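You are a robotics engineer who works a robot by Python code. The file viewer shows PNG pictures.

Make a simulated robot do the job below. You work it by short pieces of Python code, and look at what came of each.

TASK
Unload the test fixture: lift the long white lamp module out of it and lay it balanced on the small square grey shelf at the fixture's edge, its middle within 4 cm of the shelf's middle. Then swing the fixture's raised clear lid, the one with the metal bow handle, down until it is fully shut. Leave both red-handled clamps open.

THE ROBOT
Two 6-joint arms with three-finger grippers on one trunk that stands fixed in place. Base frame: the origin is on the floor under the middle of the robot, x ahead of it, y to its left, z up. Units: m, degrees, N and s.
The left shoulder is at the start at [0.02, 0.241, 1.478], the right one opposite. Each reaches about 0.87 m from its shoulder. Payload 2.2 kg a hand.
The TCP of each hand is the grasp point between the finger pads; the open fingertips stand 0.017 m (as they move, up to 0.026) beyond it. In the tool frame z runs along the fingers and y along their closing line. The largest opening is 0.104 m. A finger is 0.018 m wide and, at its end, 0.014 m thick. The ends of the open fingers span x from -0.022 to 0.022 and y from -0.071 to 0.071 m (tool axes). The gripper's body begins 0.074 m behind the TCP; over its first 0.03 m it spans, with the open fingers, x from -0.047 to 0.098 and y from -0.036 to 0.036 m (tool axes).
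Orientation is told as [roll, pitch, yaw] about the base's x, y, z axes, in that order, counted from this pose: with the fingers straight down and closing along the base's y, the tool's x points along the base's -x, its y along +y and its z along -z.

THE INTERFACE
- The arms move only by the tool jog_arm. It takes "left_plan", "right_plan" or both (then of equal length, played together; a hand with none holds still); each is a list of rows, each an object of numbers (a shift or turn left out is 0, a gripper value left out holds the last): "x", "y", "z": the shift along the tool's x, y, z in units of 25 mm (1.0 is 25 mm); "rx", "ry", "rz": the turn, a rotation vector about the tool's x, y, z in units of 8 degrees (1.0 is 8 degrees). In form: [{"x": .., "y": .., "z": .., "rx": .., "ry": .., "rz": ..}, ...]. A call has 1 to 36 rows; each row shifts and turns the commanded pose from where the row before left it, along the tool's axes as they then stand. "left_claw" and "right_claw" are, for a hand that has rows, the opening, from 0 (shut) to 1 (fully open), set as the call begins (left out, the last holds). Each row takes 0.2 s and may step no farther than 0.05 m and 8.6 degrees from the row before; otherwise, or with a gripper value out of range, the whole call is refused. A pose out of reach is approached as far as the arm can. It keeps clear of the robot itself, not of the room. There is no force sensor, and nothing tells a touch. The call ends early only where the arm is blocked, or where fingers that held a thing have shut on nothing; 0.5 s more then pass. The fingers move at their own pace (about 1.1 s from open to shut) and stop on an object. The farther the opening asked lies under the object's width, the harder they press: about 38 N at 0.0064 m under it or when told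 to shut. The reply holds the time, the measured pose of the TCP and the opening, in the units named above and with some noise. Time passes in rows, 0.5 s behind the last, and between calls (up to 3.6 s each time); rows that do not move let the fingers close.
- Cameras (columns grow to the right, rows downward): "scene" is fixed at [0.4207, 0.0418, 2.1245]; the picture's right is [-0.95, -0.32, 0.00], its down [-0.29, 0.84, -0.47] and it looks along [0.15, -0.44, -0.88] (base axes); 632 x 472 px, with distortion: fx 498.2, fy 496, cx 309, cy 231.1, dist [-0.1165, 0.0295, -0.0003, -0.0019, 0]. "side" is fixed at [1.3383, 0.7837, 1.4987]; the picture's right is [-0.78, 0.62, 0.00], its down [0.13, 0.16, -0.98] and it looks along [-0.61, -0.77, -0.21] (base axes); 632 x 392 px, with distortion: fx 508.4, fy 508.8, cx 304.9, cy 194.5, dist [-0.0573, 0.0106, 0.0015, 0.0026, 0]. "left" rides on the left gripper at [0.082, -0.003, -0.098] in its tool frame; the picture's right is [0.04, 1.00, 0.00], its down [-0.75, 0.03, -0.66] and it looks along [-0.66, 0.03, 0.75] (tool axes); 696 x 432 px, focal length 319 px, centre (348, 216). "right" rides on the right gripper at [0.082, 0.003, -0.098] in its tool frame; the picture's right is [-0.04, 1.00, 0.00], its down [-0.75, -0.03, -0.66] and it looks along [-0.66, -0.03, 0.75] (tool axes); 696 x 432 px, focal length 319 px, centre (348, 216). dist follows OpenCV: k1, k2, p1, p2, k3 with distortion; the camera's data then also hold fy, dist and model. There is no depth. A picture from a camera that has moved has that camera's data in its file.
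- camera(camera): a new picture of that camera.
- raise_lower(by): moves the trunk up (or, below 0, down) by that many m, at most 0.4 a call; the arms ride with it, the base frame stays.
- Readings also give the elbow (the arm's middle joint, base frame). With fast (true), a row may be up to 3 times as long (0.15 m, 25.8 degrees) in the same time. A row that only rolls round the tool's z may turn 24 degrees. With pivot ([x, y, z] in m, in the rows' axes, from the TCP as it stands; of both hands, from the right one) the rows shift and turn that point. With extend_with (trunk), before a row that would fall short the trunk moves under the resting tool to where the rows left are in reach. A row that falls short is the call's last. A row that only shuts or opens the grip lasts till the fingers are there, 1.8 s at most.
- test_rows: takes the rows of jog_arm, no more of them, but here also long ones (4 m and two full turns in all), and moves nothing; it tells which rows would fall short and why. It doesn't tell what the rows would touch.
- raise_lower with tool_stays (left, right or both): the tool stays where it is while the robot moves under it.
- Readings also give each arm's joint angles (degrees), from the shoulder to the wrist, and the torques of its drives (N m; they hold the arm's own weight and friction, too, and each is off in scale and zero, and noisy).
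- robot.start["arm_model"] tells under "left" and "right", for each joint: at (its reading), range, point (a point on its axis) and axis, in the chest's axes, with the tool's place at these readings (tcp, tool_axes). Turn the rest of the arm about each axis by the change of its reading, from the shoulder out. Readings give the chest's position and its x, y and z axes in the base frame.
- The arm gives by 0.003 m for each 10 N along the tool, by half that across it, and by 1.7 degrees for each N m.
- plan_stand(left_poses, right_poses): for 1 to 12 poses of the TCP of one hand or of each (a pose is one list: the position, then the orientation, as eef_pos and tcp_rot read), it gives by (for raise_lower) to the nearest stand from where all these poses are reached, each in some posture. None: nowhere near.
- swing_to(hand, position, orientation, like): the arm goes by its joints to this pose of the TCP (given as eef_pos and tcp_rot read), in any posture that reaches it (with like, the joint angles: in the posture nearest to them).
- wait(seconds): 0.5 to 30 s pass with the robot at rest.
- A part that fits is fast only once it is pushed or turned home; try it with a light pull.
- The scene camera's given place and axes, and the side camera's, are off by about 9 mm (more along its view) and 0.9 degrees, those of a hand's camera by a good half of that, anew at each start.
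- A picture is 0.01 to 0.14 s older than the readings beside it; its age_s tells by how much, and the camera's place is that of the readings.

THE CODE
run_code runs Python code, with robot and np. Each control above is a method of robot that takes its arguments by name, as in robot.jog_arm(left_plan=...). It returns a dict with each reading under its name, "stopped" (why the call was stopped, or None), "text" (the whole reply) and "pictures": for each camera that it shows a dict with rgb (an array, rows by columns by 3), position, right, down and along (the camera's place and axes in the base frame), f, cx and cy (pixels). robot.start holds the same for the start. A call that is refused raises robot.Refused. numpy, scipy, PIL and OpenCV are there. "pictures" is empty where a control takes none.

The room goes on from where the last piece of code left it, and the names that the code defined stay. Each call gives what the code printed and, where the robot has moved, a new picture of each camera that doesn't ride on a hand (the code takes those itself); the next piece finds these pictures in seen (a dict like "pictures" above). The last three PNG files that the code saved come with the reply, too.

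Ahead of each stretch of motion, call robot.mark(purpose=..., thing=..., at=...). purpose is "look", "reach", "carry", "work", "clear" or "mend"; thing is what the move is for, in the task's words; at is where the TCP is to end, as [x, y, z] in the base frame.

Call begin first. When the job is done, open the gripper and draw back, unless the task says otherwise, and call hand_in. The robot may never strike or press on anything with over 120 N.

Request:
begin()

```text
The code runs in /workdir/runs/start0.
t: 0.0
left_eef_pos: [0.6143, 0.2415, 1.19]
left_tcp_rot: [0.0, 0.0, -0.1]
left_grip_width: 0.1039
left_joint angles: [53.2, 0.0, 0.0, 61.9, 0.0, -115.1, 0.0]
left_joint torques: [22.07, 0.8, -0.81, 6.27, 0.01, 0.11, -0.15]
left_elbow: [0.3124, 0.2404, 1.2967]
right_eef_pos: [0.4121, -0.4588, 1.4701]
right_tcp_rot: [0.0, -0.1, 0.0]
right_grip_width: 0.1041
right_joint angles: [-10.2, 141.4, 0.0, 94.7, 140.7, -76.0, 3.0]
right_joint torques: [11.28, 10.22, -0.41, -4.1, 0.16, -0.09, 0.03]
right_elbow: [0.0986, -0.4574, 1.7314]
trunk travel left (down, up): [-0.669, 0.072]
chest position: [0.0013, -0.0002, 1.4783]
chest axes: [[1.0, -0.0002, -0.0016], [0.0002, 1.0, 0.0001], [0.0016, -0.0001, 1.0]]
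at 0 s; pictures: scene, side
```

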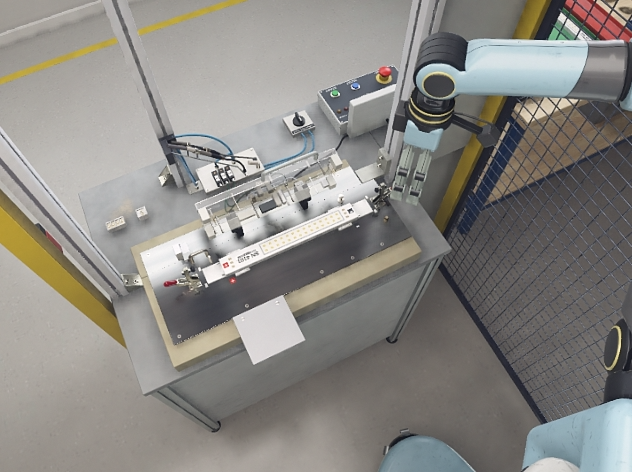

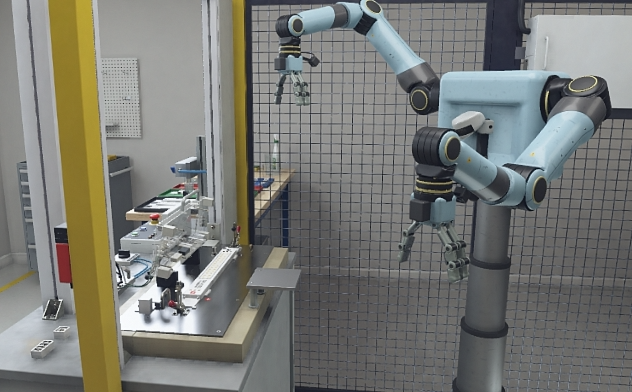

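```python
from PIL import Image
import cv2
s=robot.start
print(s.keys())
for k,v in s.items():
    if k not in('pictures','text'): print(k,v)
P=s['pictures']
for k,v in P.items():
    print(k,{a:b for a,b in v.items() if a!='rgb'})
def crop(p,box,scale,name):
    im=Image.fromarray(np.asarray(p['rgb']).astype(np.uint8)).crop(box)
    im=im.resize((im.width*scale,im.height*scale),Image.LANCZOS); im.save(name)
crop(P['scene'],(120,110,440,380),4,'a.png')
crop(P['side'],(100,140,320,380),5,'b.png')
r=robot.camera(camera='right'); print(r['text'])
Image.fromarray(r['pictures']['right']['rgb']).resize((1392,864),Image.LANCZOS).save('c.png')
R0=r['pictures']['right']
```

```text
dict_keys(['stopped', 'text', 't', 'left_eef_pos', 'left_tcp_rot', 'left_grip_width', 'left_joint angles', 'left_joint torques', 'left_elbow', 'right_eef_pos', 'right_tcp_rot', 'right_grip_width', 'right_joint angles', 'right_joint torques', 'right_elbow', 'trunk travel left (down, up)', 'chest position', 'chest axes', 'pictures', 'arm_model'])
stopped None
t 0.0
left_eef_pos [0.6143, 0.2415, 1.19]
left_tcp_rot [0.0, 0.0, -0.1]
left_grip_width 0.1039
left_joint angles [53.2, 0.0, 0.0, 61.9, 0.0, -115.1, 0.0]
left_joint torques [22.07, 0.8, -0.81, 6.27, 0.01, 0.11, -0.15]
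left_elbow [0.3124, 0.2404, 1.2967]
right_eef_pos [0.4121, -0.4588, 1.4701]
right_tcp_rot [0.0, -0.1, 0.0]
right_grip_width 0.1041
right_joint angles [-10.2, 141.4, 0.0, 94.7, 140.7, -76.0, 3.0]
right_joint torques [11.28, 10.22, -0.41, -4.1, 0.16, -0.09, 0.03]
right_elbow [0.0986, -0.4574, 1.7314]
trunk travel left (down, up) [-0.669, 0.072]
chest position [0.0013, -0.0002, 1.4783]
chest axes [[1.0, -0.0002, -0.0016], [0.0002, 1.0, 0.0001], [0.0016, -0.0001, 1.0]]
arm_model {'left': {'at': [53.24, 0.02, 0.0, 61.89, 0.04, -115.07, 0.04], 'range': [[-66.0, 170.0], [-23.0, 147.0], [0.0, 0.0], [2.0, 144.0], [-164.0, 164.0], [-115.0, 115.0], [-172.0, 172.0]], 'point': [[0.0194, 0.1704, 0.0002], [0.0194, 0.2413, 0.0002], [0.1019, 0.2414, -0.0614], [0.3126, 0.2415, -0.1807], [0.4173, 0.2415, -0.1651], [0.6123, 0.2415, -0.0735], [0.6124, 0.2415, -0.1285]], 'axis': [[0.0, -1.0, 0.0001], [0.5981, 0.0001, 0.8014], [0.0, 0.0, 0.0], [0.0003, -1.0, -0.0001], [-0.9051, -0.0002, -0.4251], [0.0, -1.0, 0.0005], [-0.0016, 0.0005, 1.0]], 'slides': [False, False, False, False, False, False, False], 'tcp': [0.6126, 0.2414, -0.2857], 'tool_axes': [[-1.0, -0.0007, -0.0016], [-0.0007, 1.0, -0.0005], [0.0016, -0.0005, -1.0]]}, 'right': {'at': [-10.2, 141.37, 0.0, 94.74, 140.71, -76.03, 3.03], 'range': [[-66.0, 170.0], [-23.0, 147.0], [0.0, 0.0], [2.0, 144.0], [-164.0, 164.0], [-115.0, 115.0], [-172.0, 172.0]], 'point': [[0.0194, -0.1701, 0.0003], [0.0194, -0.241, 0.0003], [0.0336, -0.3053, 0.0794], [0.0967, -0.4553, 0.2588], [0.2016, -0.469, 0.2574], [0.4105, -0.4579, 0.2058], [0.4106, -0.4579, 0.1508]], 'axis': [[0.0, -1.0, 0.0001], [-0.9843, 0.0, 0.1766], [0.0, 0.0, 0.0], [0.1103, 0.7812, 0.6144], [0.9695, 0.0515, -0.2395], [0.0532, -0.9986, 0.0005], [0.0021, -0.0004, -1.0]], 'slides': [False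, False, False, False, False, False, False], 'tcp': [0.4109, -0.458, -0.0064], 'tool_axes': [[-1.0, -0.0004, -0.0021], [-0.0004, 1.0, -0.0004], [0.0021, -0.0004, -1.0]]}}
scene {'position': array([0.4207, 0.0418, 2.1245]), 'right': array([-0.9461, -0.3238,  0.    ]), 'down': array([-0.286 ,  0.8358, -0.4686]), 'along': array([ 0.1517, -0.4434, -0.8834]), 'f': 498.2, 'cx': 309.0, 'cy': 231.1, 'fy': 496.0, 'dist': array([-0.1165,  0.0295, -0.0003, -0.0019,  0.    ]), 'model': 'radial', 'age_s': 0.133}
right {'position': array([ 0.3295, -0.4566,  1.5676]), 'right': array([ 3.970e-02,  9.992e-01, -2.000e-04]), 'down': array([ 0.7535, -0.0298,  0.6569]), 'along': array([ 0.6563, -0.0262, -0.754 ]), 'f': 319.3, 'cx': 348.0, 'cy': 216.0, 'age_s': 0.131}
left {'position': array([0.5331, 0.2393, 1.2892]), 'right': array([-4.100e-02,  9.992e-01,  4.000e-04]), 'down': array([0.755 , 0.0307, 0.6551]), 'along': array([ 0.6544,  0.0272, -0.7556]), 'f': 319.3, 'cx': 348.0, 'cy': 216.0, 'age_s': 0.115}
side {'position': array([1.3383, 0.7837, 1.4987]), 'right': array([-0.7826,  0.6225,  0.    ]), 'down': array([ 0.1304,  0.164 , -0.9778]), 'along': array([-0.6087, -0.7652, -0.2096]), 'f': 508.4, 'cx': 304.9, 'cy': 194.5, 'fy': 508.8, 'dist': array([-0.0573,  0.0106,  0.0015,  0.0026,  0.    ]), 'model': 'radial', 'age_s': 0.107}
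taken
at 0 s; pictures: a.png, b.png, c.png
```

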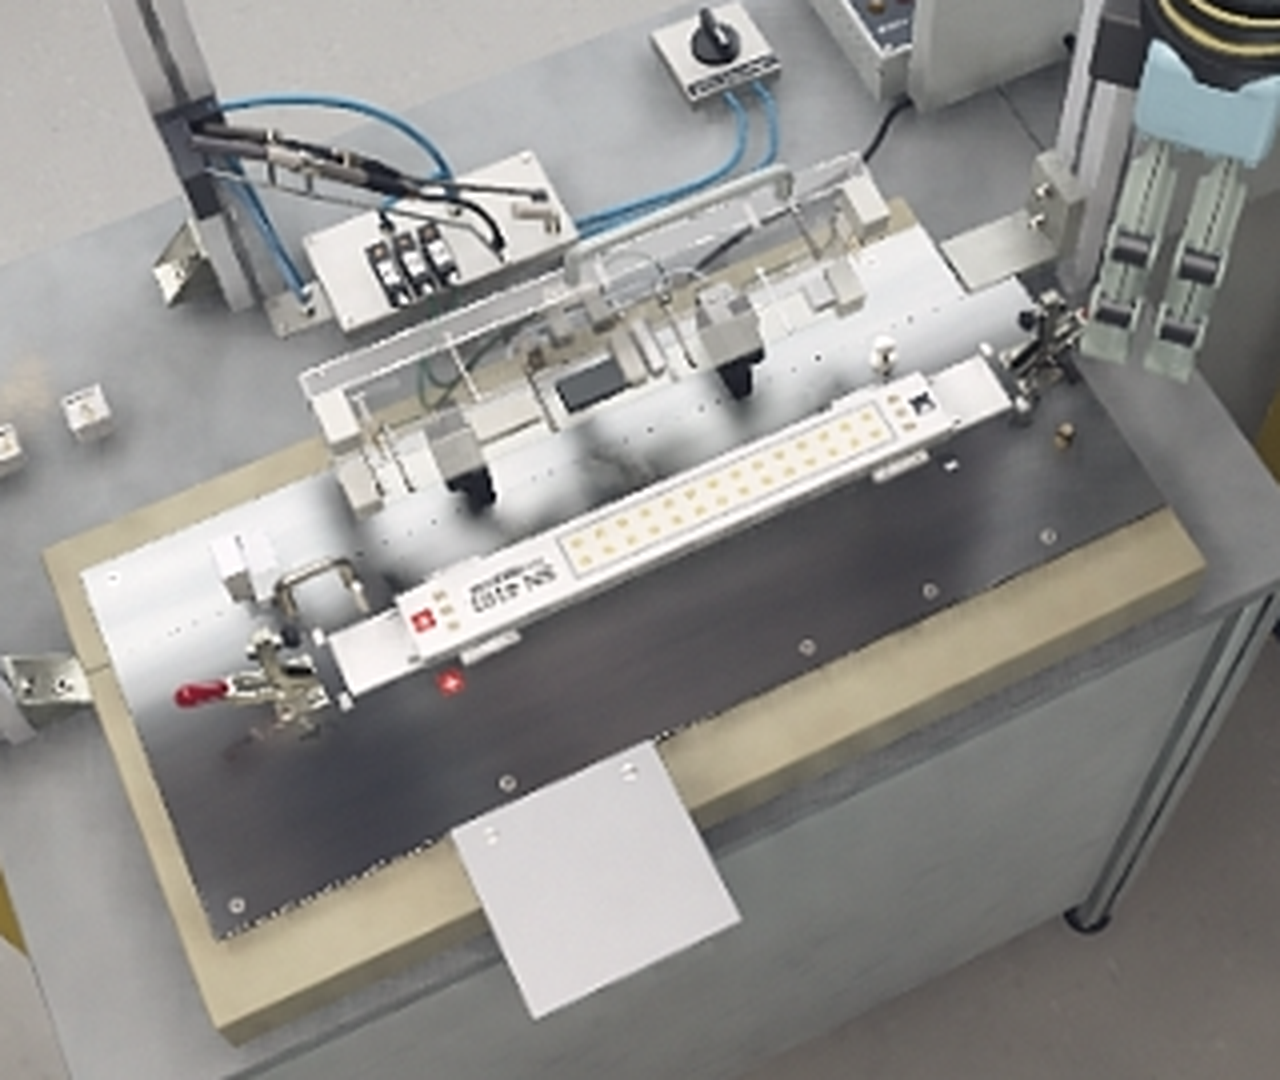

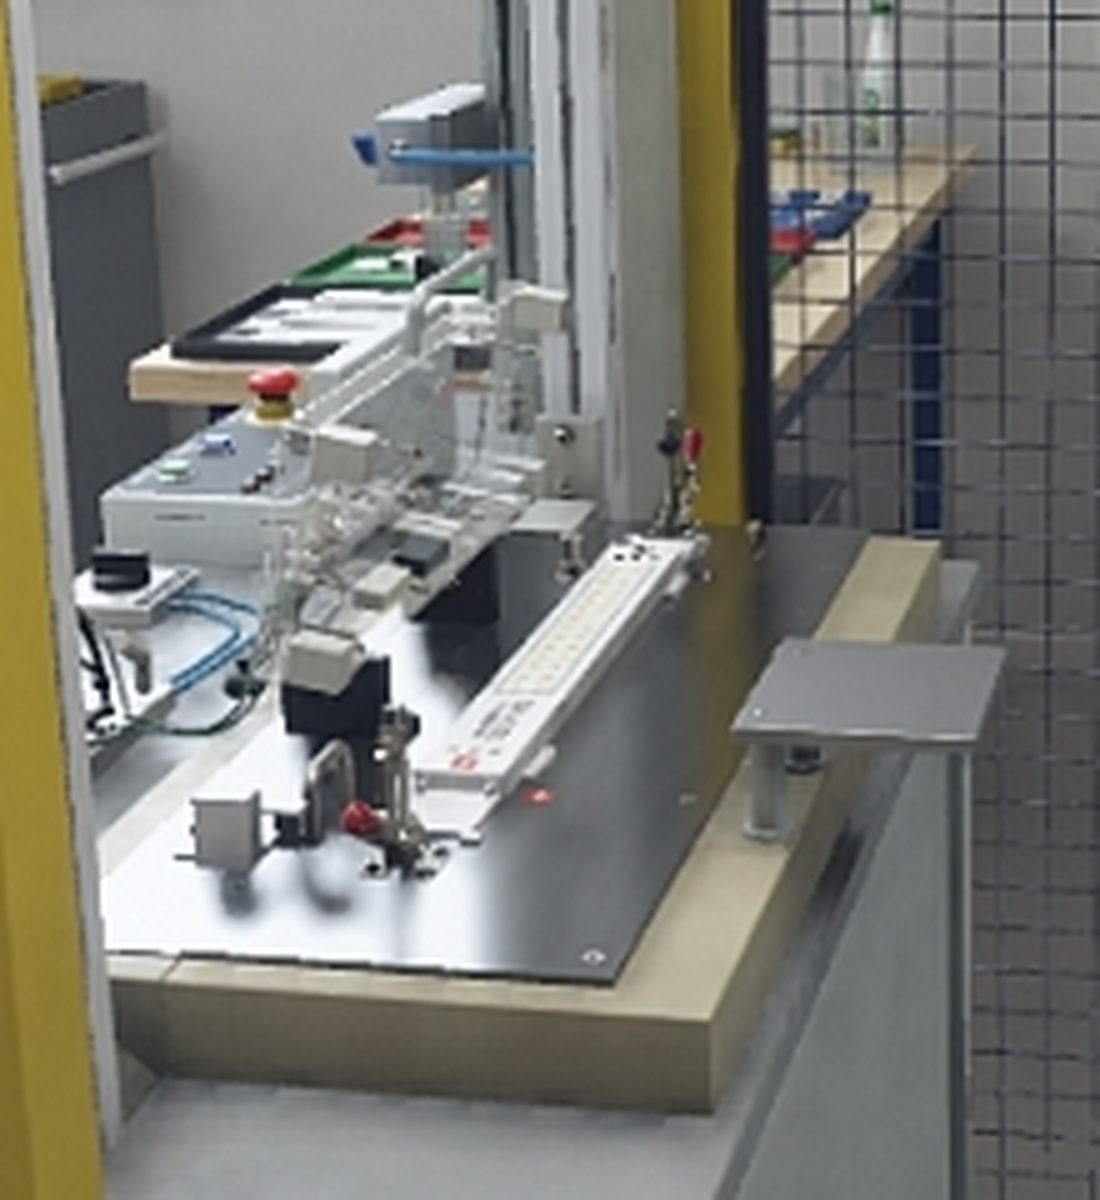

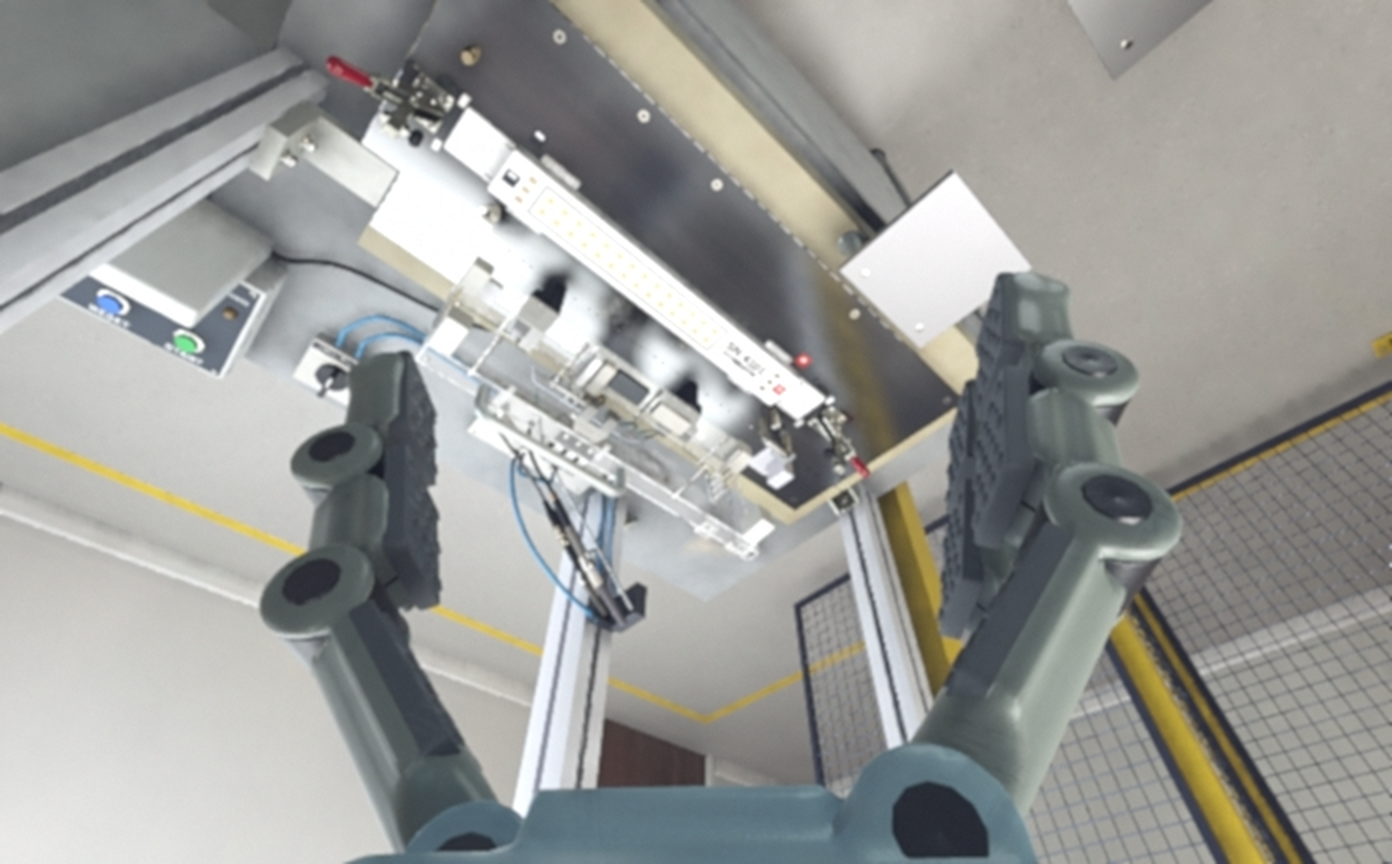

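```python
from scipy.spatial.transform import Rotation as Rot
from scipy.optimize import least_squares
from PIL import ImageDraw
def Kd(p):
    K=np.array([[p['f'],0,p['cx']],[0,p.get('fy',p['f']),p['cy']],[0,0,1.]])
    d=np.array(p.get('dist',np.zeros(5)),float)
    return K,d
def axes(p): return np.stack([p['right'],p['down'],p['along']],1)
def ray(p,uv):
    K,d=Kd(p)
    n=cv2.undistortPointsIter(np.array([[uv]],float),K,d,None,None,(3,50,1e-9))[0,0]
    v=axes(p)@np.array([n[0],n[1],1]); return np.array(p['position'],float),v/np.linalg.norm(v)
def proj(p,X):
    K,d=Kd(p); X=np.atleast_2d(X)
    c=(X-p['position'])@axes(p)
    return cv2.projectPoints(c.astype(float),np.zeros(3),np.zeros(3),K,d)[0].reshape(-1,2)
def tri(*obs):
    A=np.zeros((3,3));b=np.zeros(3)
    for p,uv in obs:
        o,v=ray(p,uv);M=np.eye(3)-np.outer(v,v);A+=M;b+=M@o
    X=np.linalg.solve(A,b)
    return X,[np.round(proj(p,X)[0]-uv,1) for p,uv in obs]
def onz(p,uv,z):
    o,v=ray(p,uv);return o+v*(z-o[2])/v[2]
def gcrop(p,box,scale,name,step=10,pts=None):
    im=Image.fromarray(np.asarray(p['rgb']).astype(np.uint8)).crop(box)
    im=im.resize((im.width*scale,im.height*scale),Image.BICUBIC)
    d=ImageDraw.Draw(im)
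    for x in range((box[0]//step+1)*step,box[2],step):
        X=(x-box[0]+.5)*scale; d.line([X,0,X,8],fill=(255,0,0)); d.text((X-8,9),str(x),fill=(255,0,0))
    for y in range((box[1]//step+1)*step,box[3],step):
        Y=(y-box[1]+.5)*scale; d.line([0,Y,8,Y],fill=(255,0,0)); d.text((10,Y-5),str(y),fill=(255,0,0))
    if pts is not None:
        for u,v in proj(p,np.array(pts)):
            X=(u-box[0]+.5)*scale;Y=(v-box[1]+.5)*scale
            d.ellipse([X-3,Y-3,X+3,Y+3],outline=(0,255,0))
    im.save(name)
S0,D0=P['scene'],P['side']
def sc(u,v): return (120+u/4-.5,110+v/4-.5)
def sd(u,v): return (100+u/5-.5,140+v/5-.5)
def rc(u,v): return (u/2-.5,v/2-.5)
np.set_printoptions(precision=4,suppress=True)
print('shelf near-left corner(+x, fixture side)',tri((S0,sc(452,830)),(D0,sd(733,730)),(R0,rc(921,348))))
print('shelf (-x, fixture side)',tri((S0,sc(652,741)),(D0,sd(782,641)),(R0,rc(840,271))))
print('shelf (-x, out)',tri((S0,sc(741,918)),(D0,sd(1005,650)),(R0,rc(954,171))))
print('shelf (+x, out)',tri((S0,sc(536,1019)),(D0,sd(975,740))))
print('red sq',tri((S0,sc(423,620)),(D0,sd(463,762)),(R0,rc(779,390))))
print('black sq',tri((S0,sc(922,403)),(D0,sd(637,543)),(R0,rc(512,178))))
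print('red dot',tri((S0,sc(451,682)),(D0,sd(538,796)),(R0,rc(804,360))))
print('screw',tri((S0,sc(237,905)),(D0,sd(594,957)),(R0,rc(947,400))))
gcrop(R0,(200,30,450,230),6,'a.png')
gcrop(R0,(190,110,410,320),6,'b.png')
gcrop(S0,(185,130,355,250),8,'c.png')
```

```text
shelf near-left corner(+x, fixture side) (array([ 0.7078, -0.2423,  1.0102]), [array([-0.7,  0.7]), array([ 0.9, -0.3]), array([-1.6,  0.4])])
shelf (-x, fixture side) (array([ 0.6177, -0.3343,  1.0092]), [array([-0.7, -0. ]), array([1.1, 0. ]), array([-1.1,  0.4])])
shelf (-x, out) (array([ 0.53  , -0.248 ,  1.0097]), [array([0. , 0.8]), array([ 0.9, -0.2]), array([-2.1,  1.6])])
shelf (+x, out) (array([ 0.6208, -0.1583,  1.0088]), [array([-0.2, -0.5]), array([0.4, 0.2])])
red sq (array([ 0.7908, -0.3792,  0.9669]), [array([-0.2, -0.3]), array([1. , 0.4]), array([-0.4,  0.6])])
black sq (array([ 0.5354, -0.6365,  0.969 ]), [array([ 0.3, -0.7]), array([1.1, 0.7]), array([-0.1,  1.8])])
red dot (array([ 0.7619, -0.3506,  0.9499]), [array([-0.2, -0. ]), array([1.2, 0.4]), array([-0.8,  0.9])])
screw (array([ 0.8278, -0.1717,  0.9508]), [array([-0.2,  0.1]), array([1.4, 0.3]), array([-1. ,  0.9])])
at 0 s; pictures: a.png, b.png, c.png
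```

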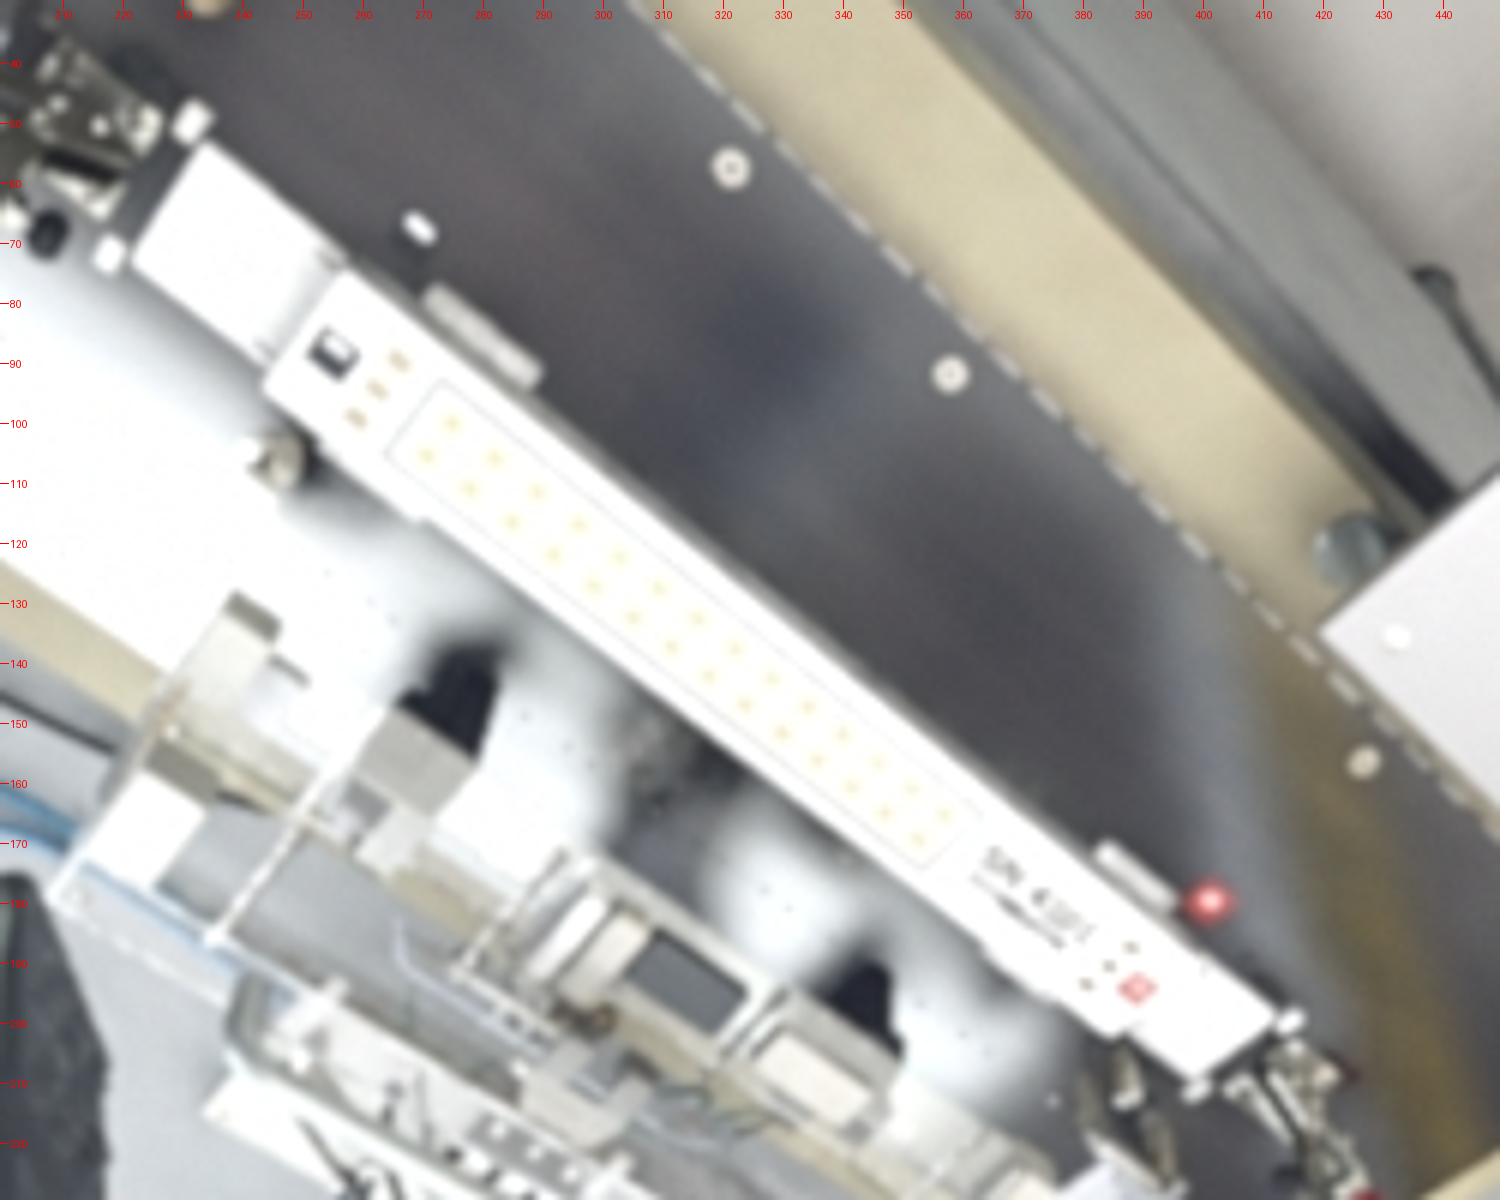

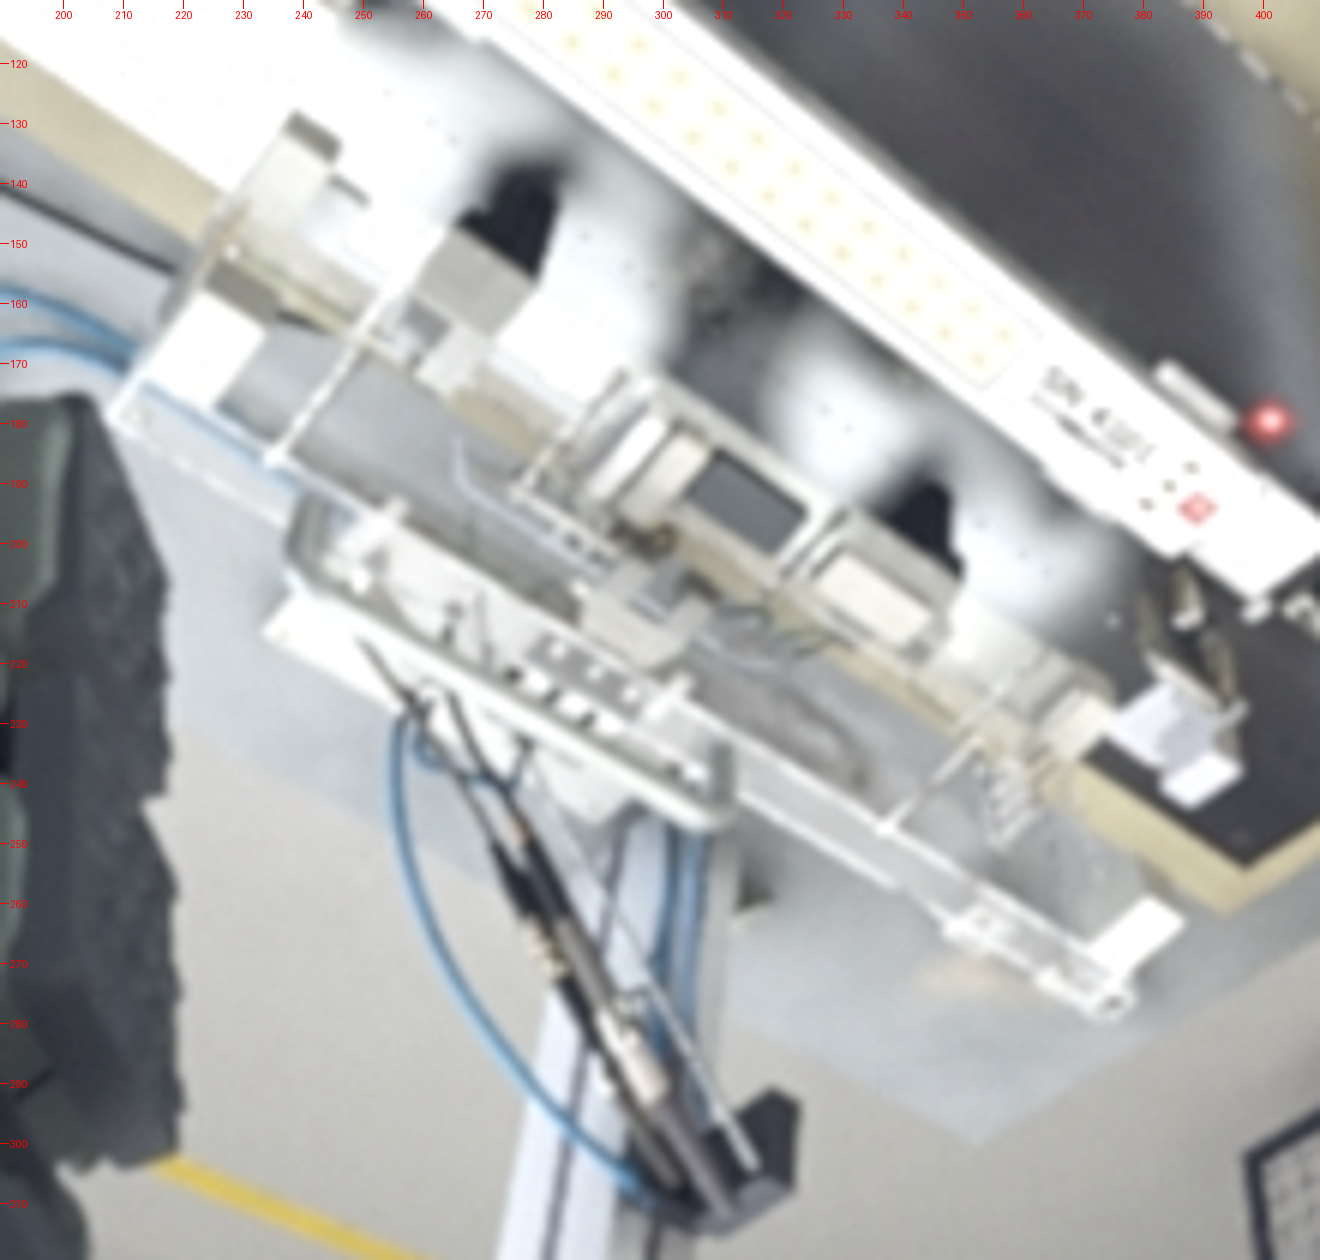

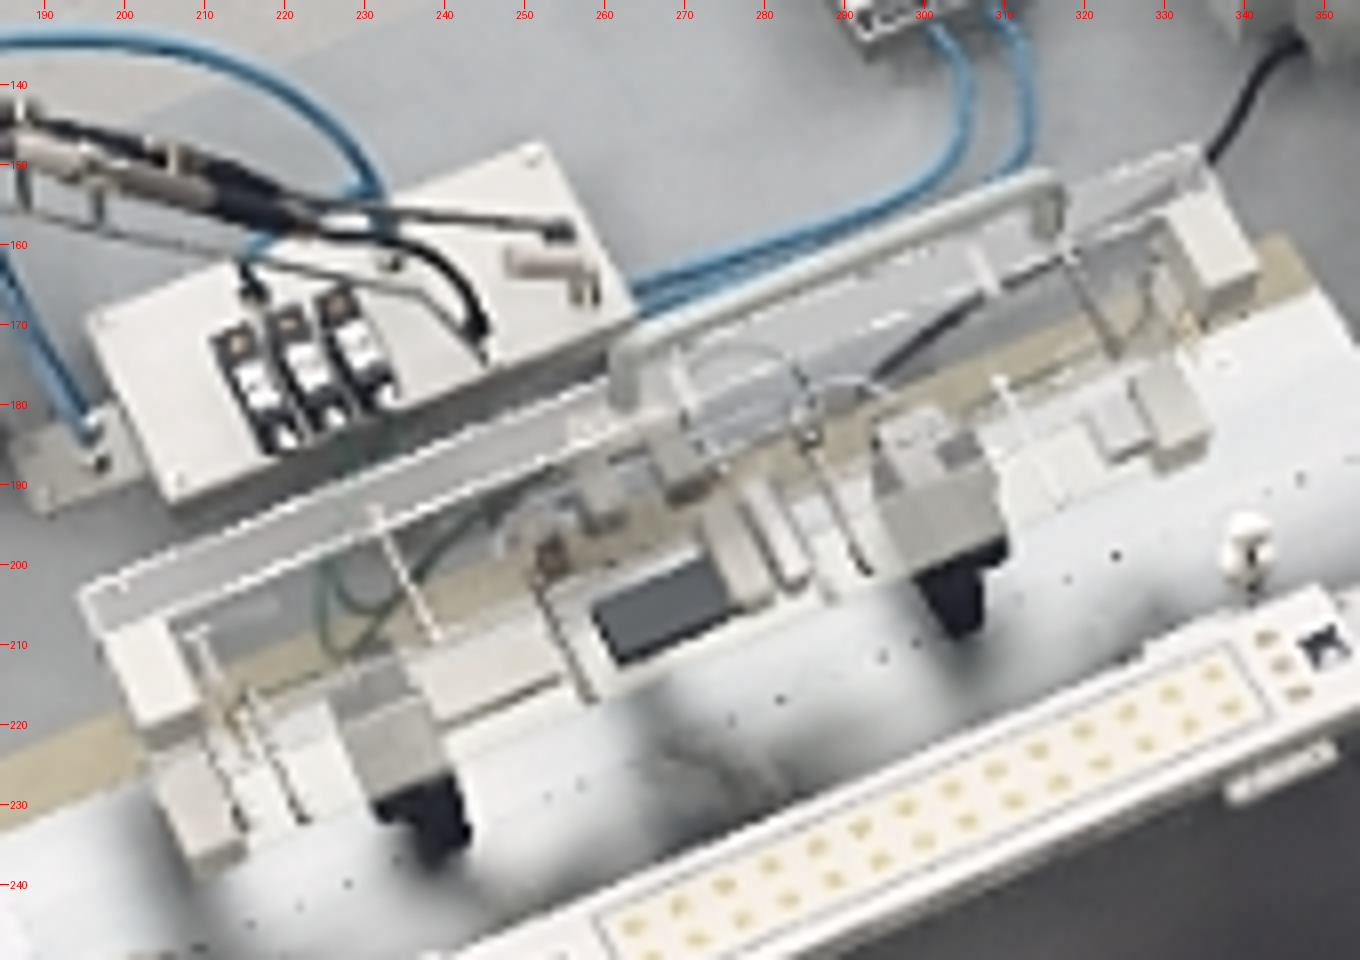

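```python
def avg(cam,n=6):
    ps=[robot.camera(camera=cam)['pictures'][cam] for _ in range(n)]
    p=dict(ps[-1]); p['rgb']=np.mean([q['rgb'].astype(float) for q in ps],0).round().astype(np.uint8)
    for k in('position','right','down','along'): p[k]=np.mean([q[k] for q in ps],0)
    return p
S1=avg('scene',4);D1=avg('side',4);L1=avg('left',1)
gcrop(D1,(135,170,245,310),10,'a.png')
Image.fromarray(L1['rgb']).resize((1392,864),Image.LANCZOS).save('b.png')
gcrop(S1,(150,180,400,310),6,'c.png')
```

```text
at 0 s; pictures: a.png, b.png, c.png
```

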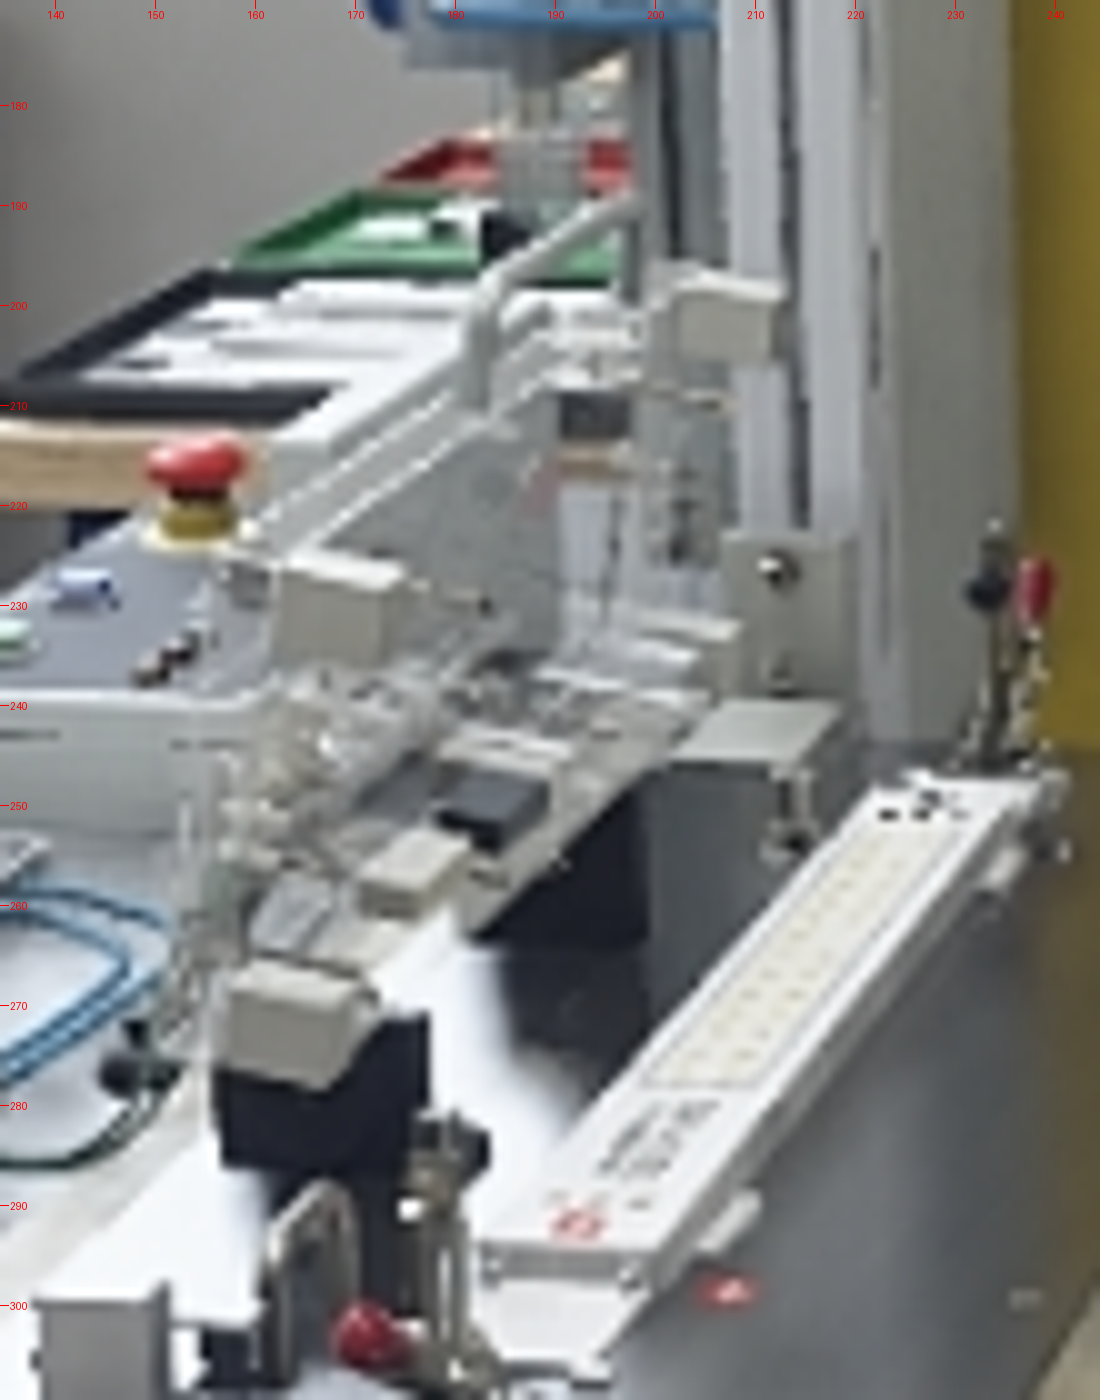

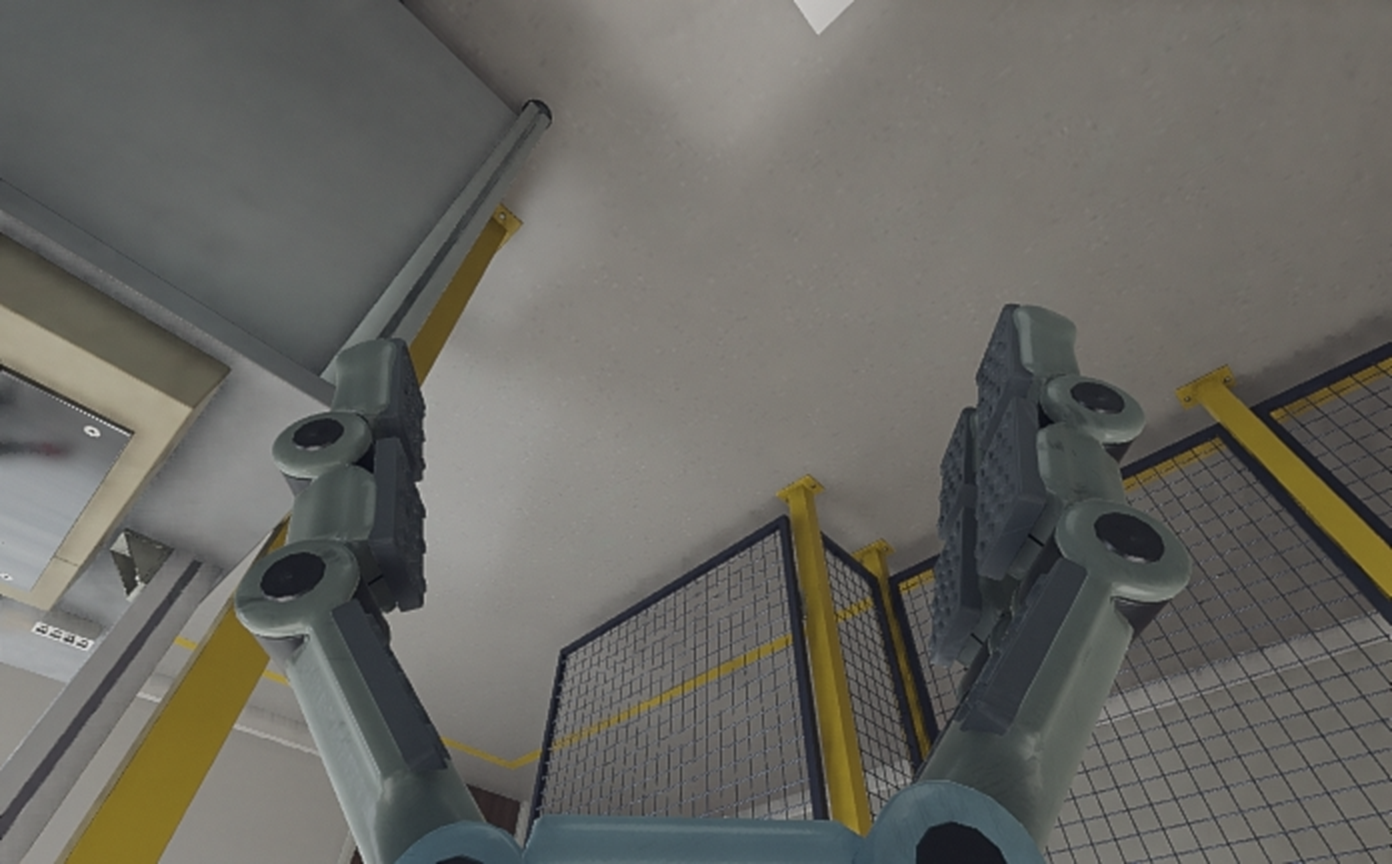

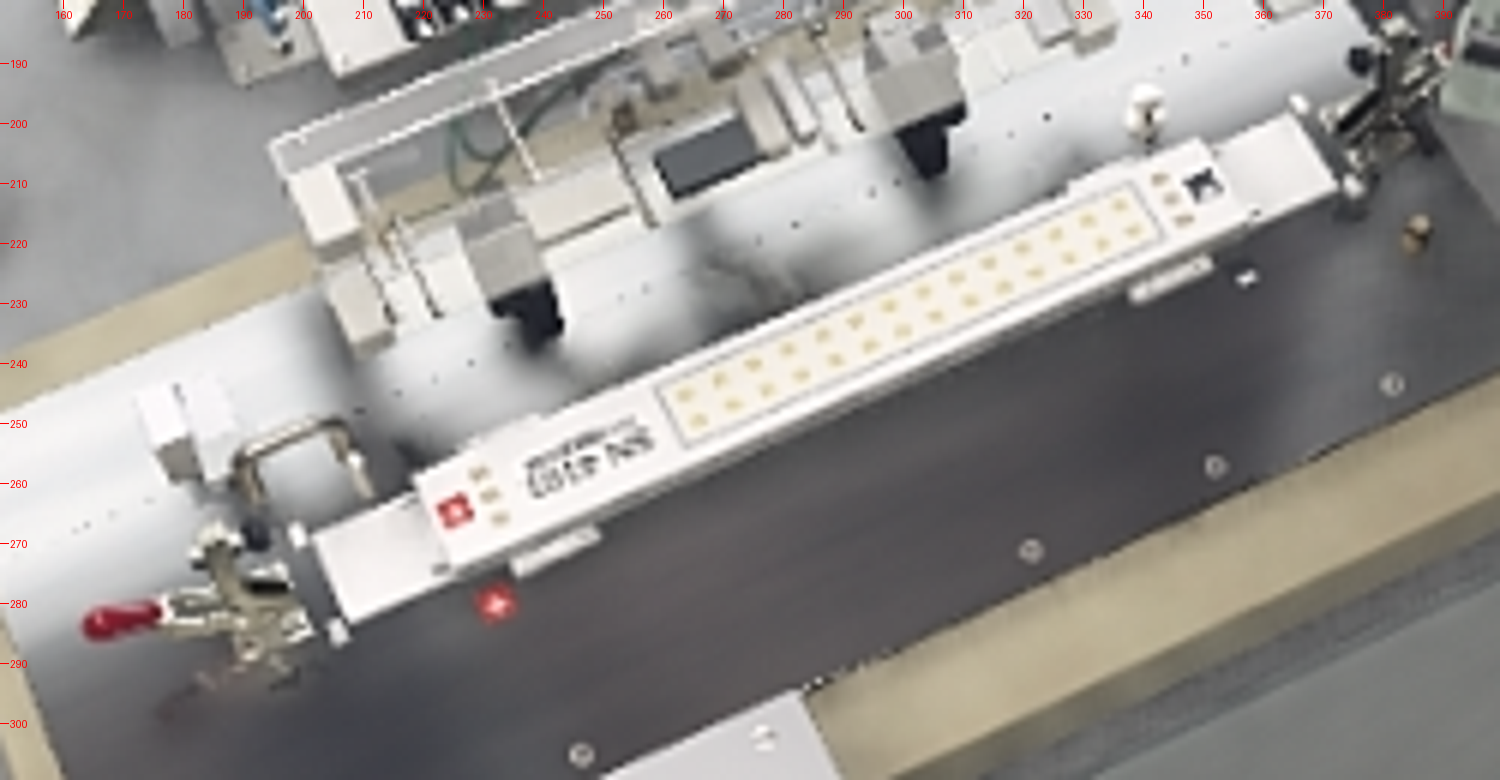

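```python
def g(box,scale):
    return lambda X,Y:(box[0]+X/scale-.5,box[1]+Y/scale-.5)
s6=g((150,180),6); s8=g((185,130),8); ra=g((200,30),6); rb=g((190,110),6); d10=g((135,170),10)
obs={
'sh1':dict(S=sc(452,830),D=sd(733,730),R=rc(921,348)),
'sh2':dict(S=s6(800,688),D=sd(782,641),R=ra(1318,633)),
'sh3':dict(S=sc(741,918),D=sd(1005,650),R=rc(954,171)),
'sh4':dict(S=sc(536,1019),D=sd(975,740)),
'red':dict(S=s6(455,511),D=d10(578,1222),R=ra(1137,988)),
'blk':dict(S=s6(1203,184),R=ra(333,353)),
'dot':dict(S=s6(496,604),D=d10(730,1290),R=ra(1211,901)),
'scr0':dict(S=sc(237,905),D=sd(594,957),R=rc(947,400),L=rc(92,431)),
'scr1':dict(S=s6(581,754),D=d10(1025,1299),R=ra(1364,762)),
'scr2':dict(S=s6(1031,550),R=ra(951,374)),
'scr3':dict(S=s6(1215,466),R=ra(731,168)),
'scr4':dict(S=s6(1392,384),R=rc(559,37)),
'top_pf':dict(S=s6(413,476),D=d10(478,1245),R=ra(1110,1037)),
'top_mf':dict(S=s6(1204,137),D=d10(873,787),R=ra(262,386)),
'tab_pf':dict(S=s6(311,537),R=ra(1195,1079)),
'tab_pn':dict(S=s6(352,624),R=ra(1276,1016),D=d10(606,1360)),
'tab_mf':dict(S=s6(1288,113),R=ra(131,262)),
'tab_mn':dict(S=s6(1337,189),R=ra(205,141)),
'led0':dict(S=s6(1121,205),R=ra(427,456)),
'led1':dict(S=s6(1133,230),R=ra(452,423)),
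'led2':dict(S=s6(685,395),R=ra(919,839)),
'led3':dict(S=s6(698,419),R=ra(945,815)),
'padm':dict(S=s6(1172,199),R=ra(377,389)),
'padp':dict(S=s6(490,495),R=ra(1109,966)),
}
extra={
'h_p':dict(S=s8(628,350),D=d10(487,290),R=rb(718,815)),
'h_m':dict(S=s8(1045,180),D=d10(632,200),R=rb(292,562)),
'hf_p':dict(S=s8(625,402),D=d10(480,410),R=rb(722,752)),
'hf_m':dict(S=s8(1047,232),R=rb(318,497)),
'lid_pb':dict(S=s8(79,594),D=d10(225,545),R=rb(1112,1020)),
'lid_mb':dict(S=s8(1195,146),R=rb(108,415)),
'blk_p_tip':dict(S=s8(140,725),D=d10(383,592),R=rb(1184,920)),
'blk_m_tip':dict(S=s8(1258,270),R=rb(205,293)),
'hingeblk_m_a':dict(S=s8(897,575),R=rb(540,280)),
'hingeblk_m_b':dict(S=s8(1005,532),R=rb(455,227)),
'post_m_foot':dict(S=s8(955,638),R=rb(560,183)),
'dark_a':dict(S=s8(618,660),R=rb(808,515)),
'dark_b':dict(S=s8(730,612),R=rb(720,452)),
'lowblk_m':dict(S=s8(1208,428),R=rb(287,130)),
}
cams=dict(S=S0,D=D0,R=R0,L=L1)
def pert(p,e):
    q=dict(p);M=Rot.from_rotvec(e[3:]).as_matrix()
    A=axes(p); U,_,Vt=np.linalg.svd(A);A=U@Vt
    q['position']=p['position']+A@e[:3]; A=A@M
    q['right'],q['down'],q['along']=A.T;return q
def BA(cams,group,obs,sig):
    gs=sorted(set(group.values()));ks=list(obs)
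    X0=[tri(*[(cams[c],uv) for c,uv in obs[k].items()])[0] for k in ks]
    def unpack(x):
        E={gn:x[6*i:6*i+6] for i,gn in enumerate(gs)}
        return E,{c:pert(cams[c],E[group[c]]) for c in cams},x[6*len(gs):].reshape(-1,3)
    def f(x):
        E,C,X=unpack(x);r=[]
        for gn in gs:r+=list(E[gn][:3]/sig[gn][0])+list(E[gn][3:]/np.radians(sig[gn][1]))
        for c in cams:
            idx=[i for i,k in enumerate(ks) if c in obs[k]]
            if idx: r+=list(((proj(C[c],X[idx])-np.array([obs[ks[i]][c] for i in idx]))/.5).ravel())
        return np.array(r)
    o=least_squares(f,np.r_[np.zeros(6*len(gs)),np.ravel(X0)],loss='soft_l1',x_scale=.01)
    E,C,X=unpack(o.x);print('cost',o.cost,{k:(v[:3].round(4),np.degrees(v[3:]).round(2)) for k,v in E.items()})
    return E,C,dict(zip(ks,X))
sig=dict(S=(.006,.55),D=(.006,.55),R=(.003,.3),L=(.003,.3))
E,C,X=BA(cams,{c:c for c in cams},obs,sig)
O=np.mean([X[k] for k in('tab_pf','tab_pn','tab_mf','tab_mn')],0);O[2]=0
U=(X['tab_pf']+X['tab_pn']-X['tab_mf']-X['tab_mn']);U[2]=0;U/=np.linalg.norm(U);V=np.cross([0,0,1],U);Z=np.array([0,0,1.])
F=np.stack([U,V,Z],1)
toF=lambda x:(np.asarray(x)-O)@F
frF=lambda x:O+np.asarray(x)@F.T
print(O,U,np.degrees(np.arctan2(U[1],U[0])))
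for k,o in {**obs,**extra}.items():
    x,e=tri(*[(C[c],uv) for c,uv in o.items()]);print(k,x,toF(x),np.abs(e).max())
```

```text
cost 9.636482013513255 {'D': (array([ 0.0001, -0.0013, -0.003 ]), array([ 0.26,  0.04, -0.37])), 'L': (array([-0.0021, -0.0024, -0.002 ]), array([ 0.16, -0.45,  0.15])), 'R': (array([0.0004, 0.0009, 0.0032]), array([-0.38,  0.15,  0.11])), 'S': (array([-0.0013,  0.0022, -0.005 ]), array([ 0.16, -0.06,  0.06]))}
[ 0.6646 -0.5053  0.    ] [0.6973 0.7168 0.    ] 45.78680557616988
sh1 [ 0.7089 -0.2404  1.0173] [0.2208 0.1529 1.0173] 0.5
sh2 [ 0.6187 -0.333   1.0171] [0.0915 0.1531 1.0171] 0.5
sh3 [ 0.5317 -0.2462  1.0176] [0.0931 0.276  1.0176] 0.3
sh4 [ 0.6215 -0.1547  1.0173] [0.2213 0.2753 1.0173] 0.0
red [ 0.791  -0.3764  0.9744] [ 0.1806 -0.0007  0.9744] 0.3
blk [ 0.5376 -0.6334  0.9719] [-0.1803  0.0017  0.9719] 0.2
dot [ 0.7624 -0.3478  0.958 ] [0.1812 0.0398 0.958 ] 0.2
scr0 [ 0.8289 -0.1697  0.9577] [0.3552 0.1163 0.9577] 0.3
scr1 [ 0.703  -0.2968  0.9579] [0.1763 0.1179 0.9579] 0.1
scr2 [ 0.5566 -0.4443  0.9576] [-0.0316  0.1199  0.9576] 0.0
scr3 [ 0.4938 -0.5079  0.9571] [-0.1209  0.1206  0.9571] 0.0
scr4 [ 0.4313 -0.572   0.9557] [-0.2104  0.1207  0.9557] 0.0
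top_pf [ 0.8158 -0.3859  0.9718] [ 0.1911 -0.0252  0.9718] 0.2
top_mf [ 0.5448 -0.6561  0.9751] [-0.1915 -0.0193  0.9751] 0.2
tab_pf [ 0.8491 -0.3489  0.961 ] [ 0.2408 -0.0232  0.961 ] 0.0
tab_pn [ 0.8145 -0.3178  0.9634] [0.239  0.0232 0.9634] 0.5
tab_mf [ 0.5134 -0.693   0.9553] [-0.2399 -0.0225  0.9553] 0.0
tab_mn [ 0.4811 -0.6616  0.954 ] [-0.24    0.0225  0.954 ] 0.0
led0 [ 0.5693 -0.6101  0.9742] [-0.1415 -0.0048  0.9742] 0.1
led1 [ 0.5607 -0.6012  0.9709] [-0.1412  0.0076  0.9709] 0.1
led2 [ 0.7193 -0.4594  0.9727] [ 0.0711 -0.0072  0.9727] 0.1
led3 [ 0.7094 -0.4499  0.9733] [0.071  0.0065 0.9733] 0.1
padm [ 0.549  -0.6222  0.9711] [-0.1644  0.0013  0.9711] 0.0
padp [ 0.7805 -0.3879  0.9726] [ 0.165  -0.0012  0.9726] 0.0
h_p [ 0.731  -0.537   1.1891] [ 0.0236 -0.0697  1.1891] 0.9
h_m [ 0.6363 -0.6342  1.1878] [-0.1121 -0.0697  1.1878] 1.9
hf_p [ 0.7357 -0.539   1.156 ] [ 0.0255 -0.0745  1.156 ] 0.6
hf_m [ 0.6398 -0.6392  1.152 ] [-0.1132 -0.0756  1.152 ] 0.5
lid_pb [ 0.8595 -0.4222  1.1628] [ 0.1955 -0.0817  1.1628] 1.1
lid_mb [ 0.6072 -0.6832  1.1562] [-0.1675 -0.0829  1.1562] 0.2
blk_p_tip [ 0.8287 -0.3965  1.1489] [ 0.1925 -0.0417  1.1489] 0.3
blk_m_tip [ 0.5769 -0.651   1.1481] [-0.1656 -0.0387  1.1481] 0.4
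hingeblk_m_a [ 0.6841 -0.6159  0.9666] [-0.0657 -0.0911  0.9666] 0.2
hingeblk_m_b [ 0.6524 -0.6362  0.9819] [-0.1023 -0.0826  0.9819] 0.2
post_m_foot [ 0.6601 -0.6092  0.944 ] [-0.0776 -0.0693  0.944 ] 1.1
dark_a [ 0.7435 -0.5211  1.0311] [ 0.0437 -0.0676  1.0311] 0.1
dark_b [ 0.7158 -0.5492  1.0307] [ 0.0043 -0.0674  1.0307] 0.1
lowblk_m [ 0.5914 -0.6653  1.0319] [-0.1657 -0.0592  1.0319] 0.3
at 0 s; pictures: none, as the robot has not moved
```

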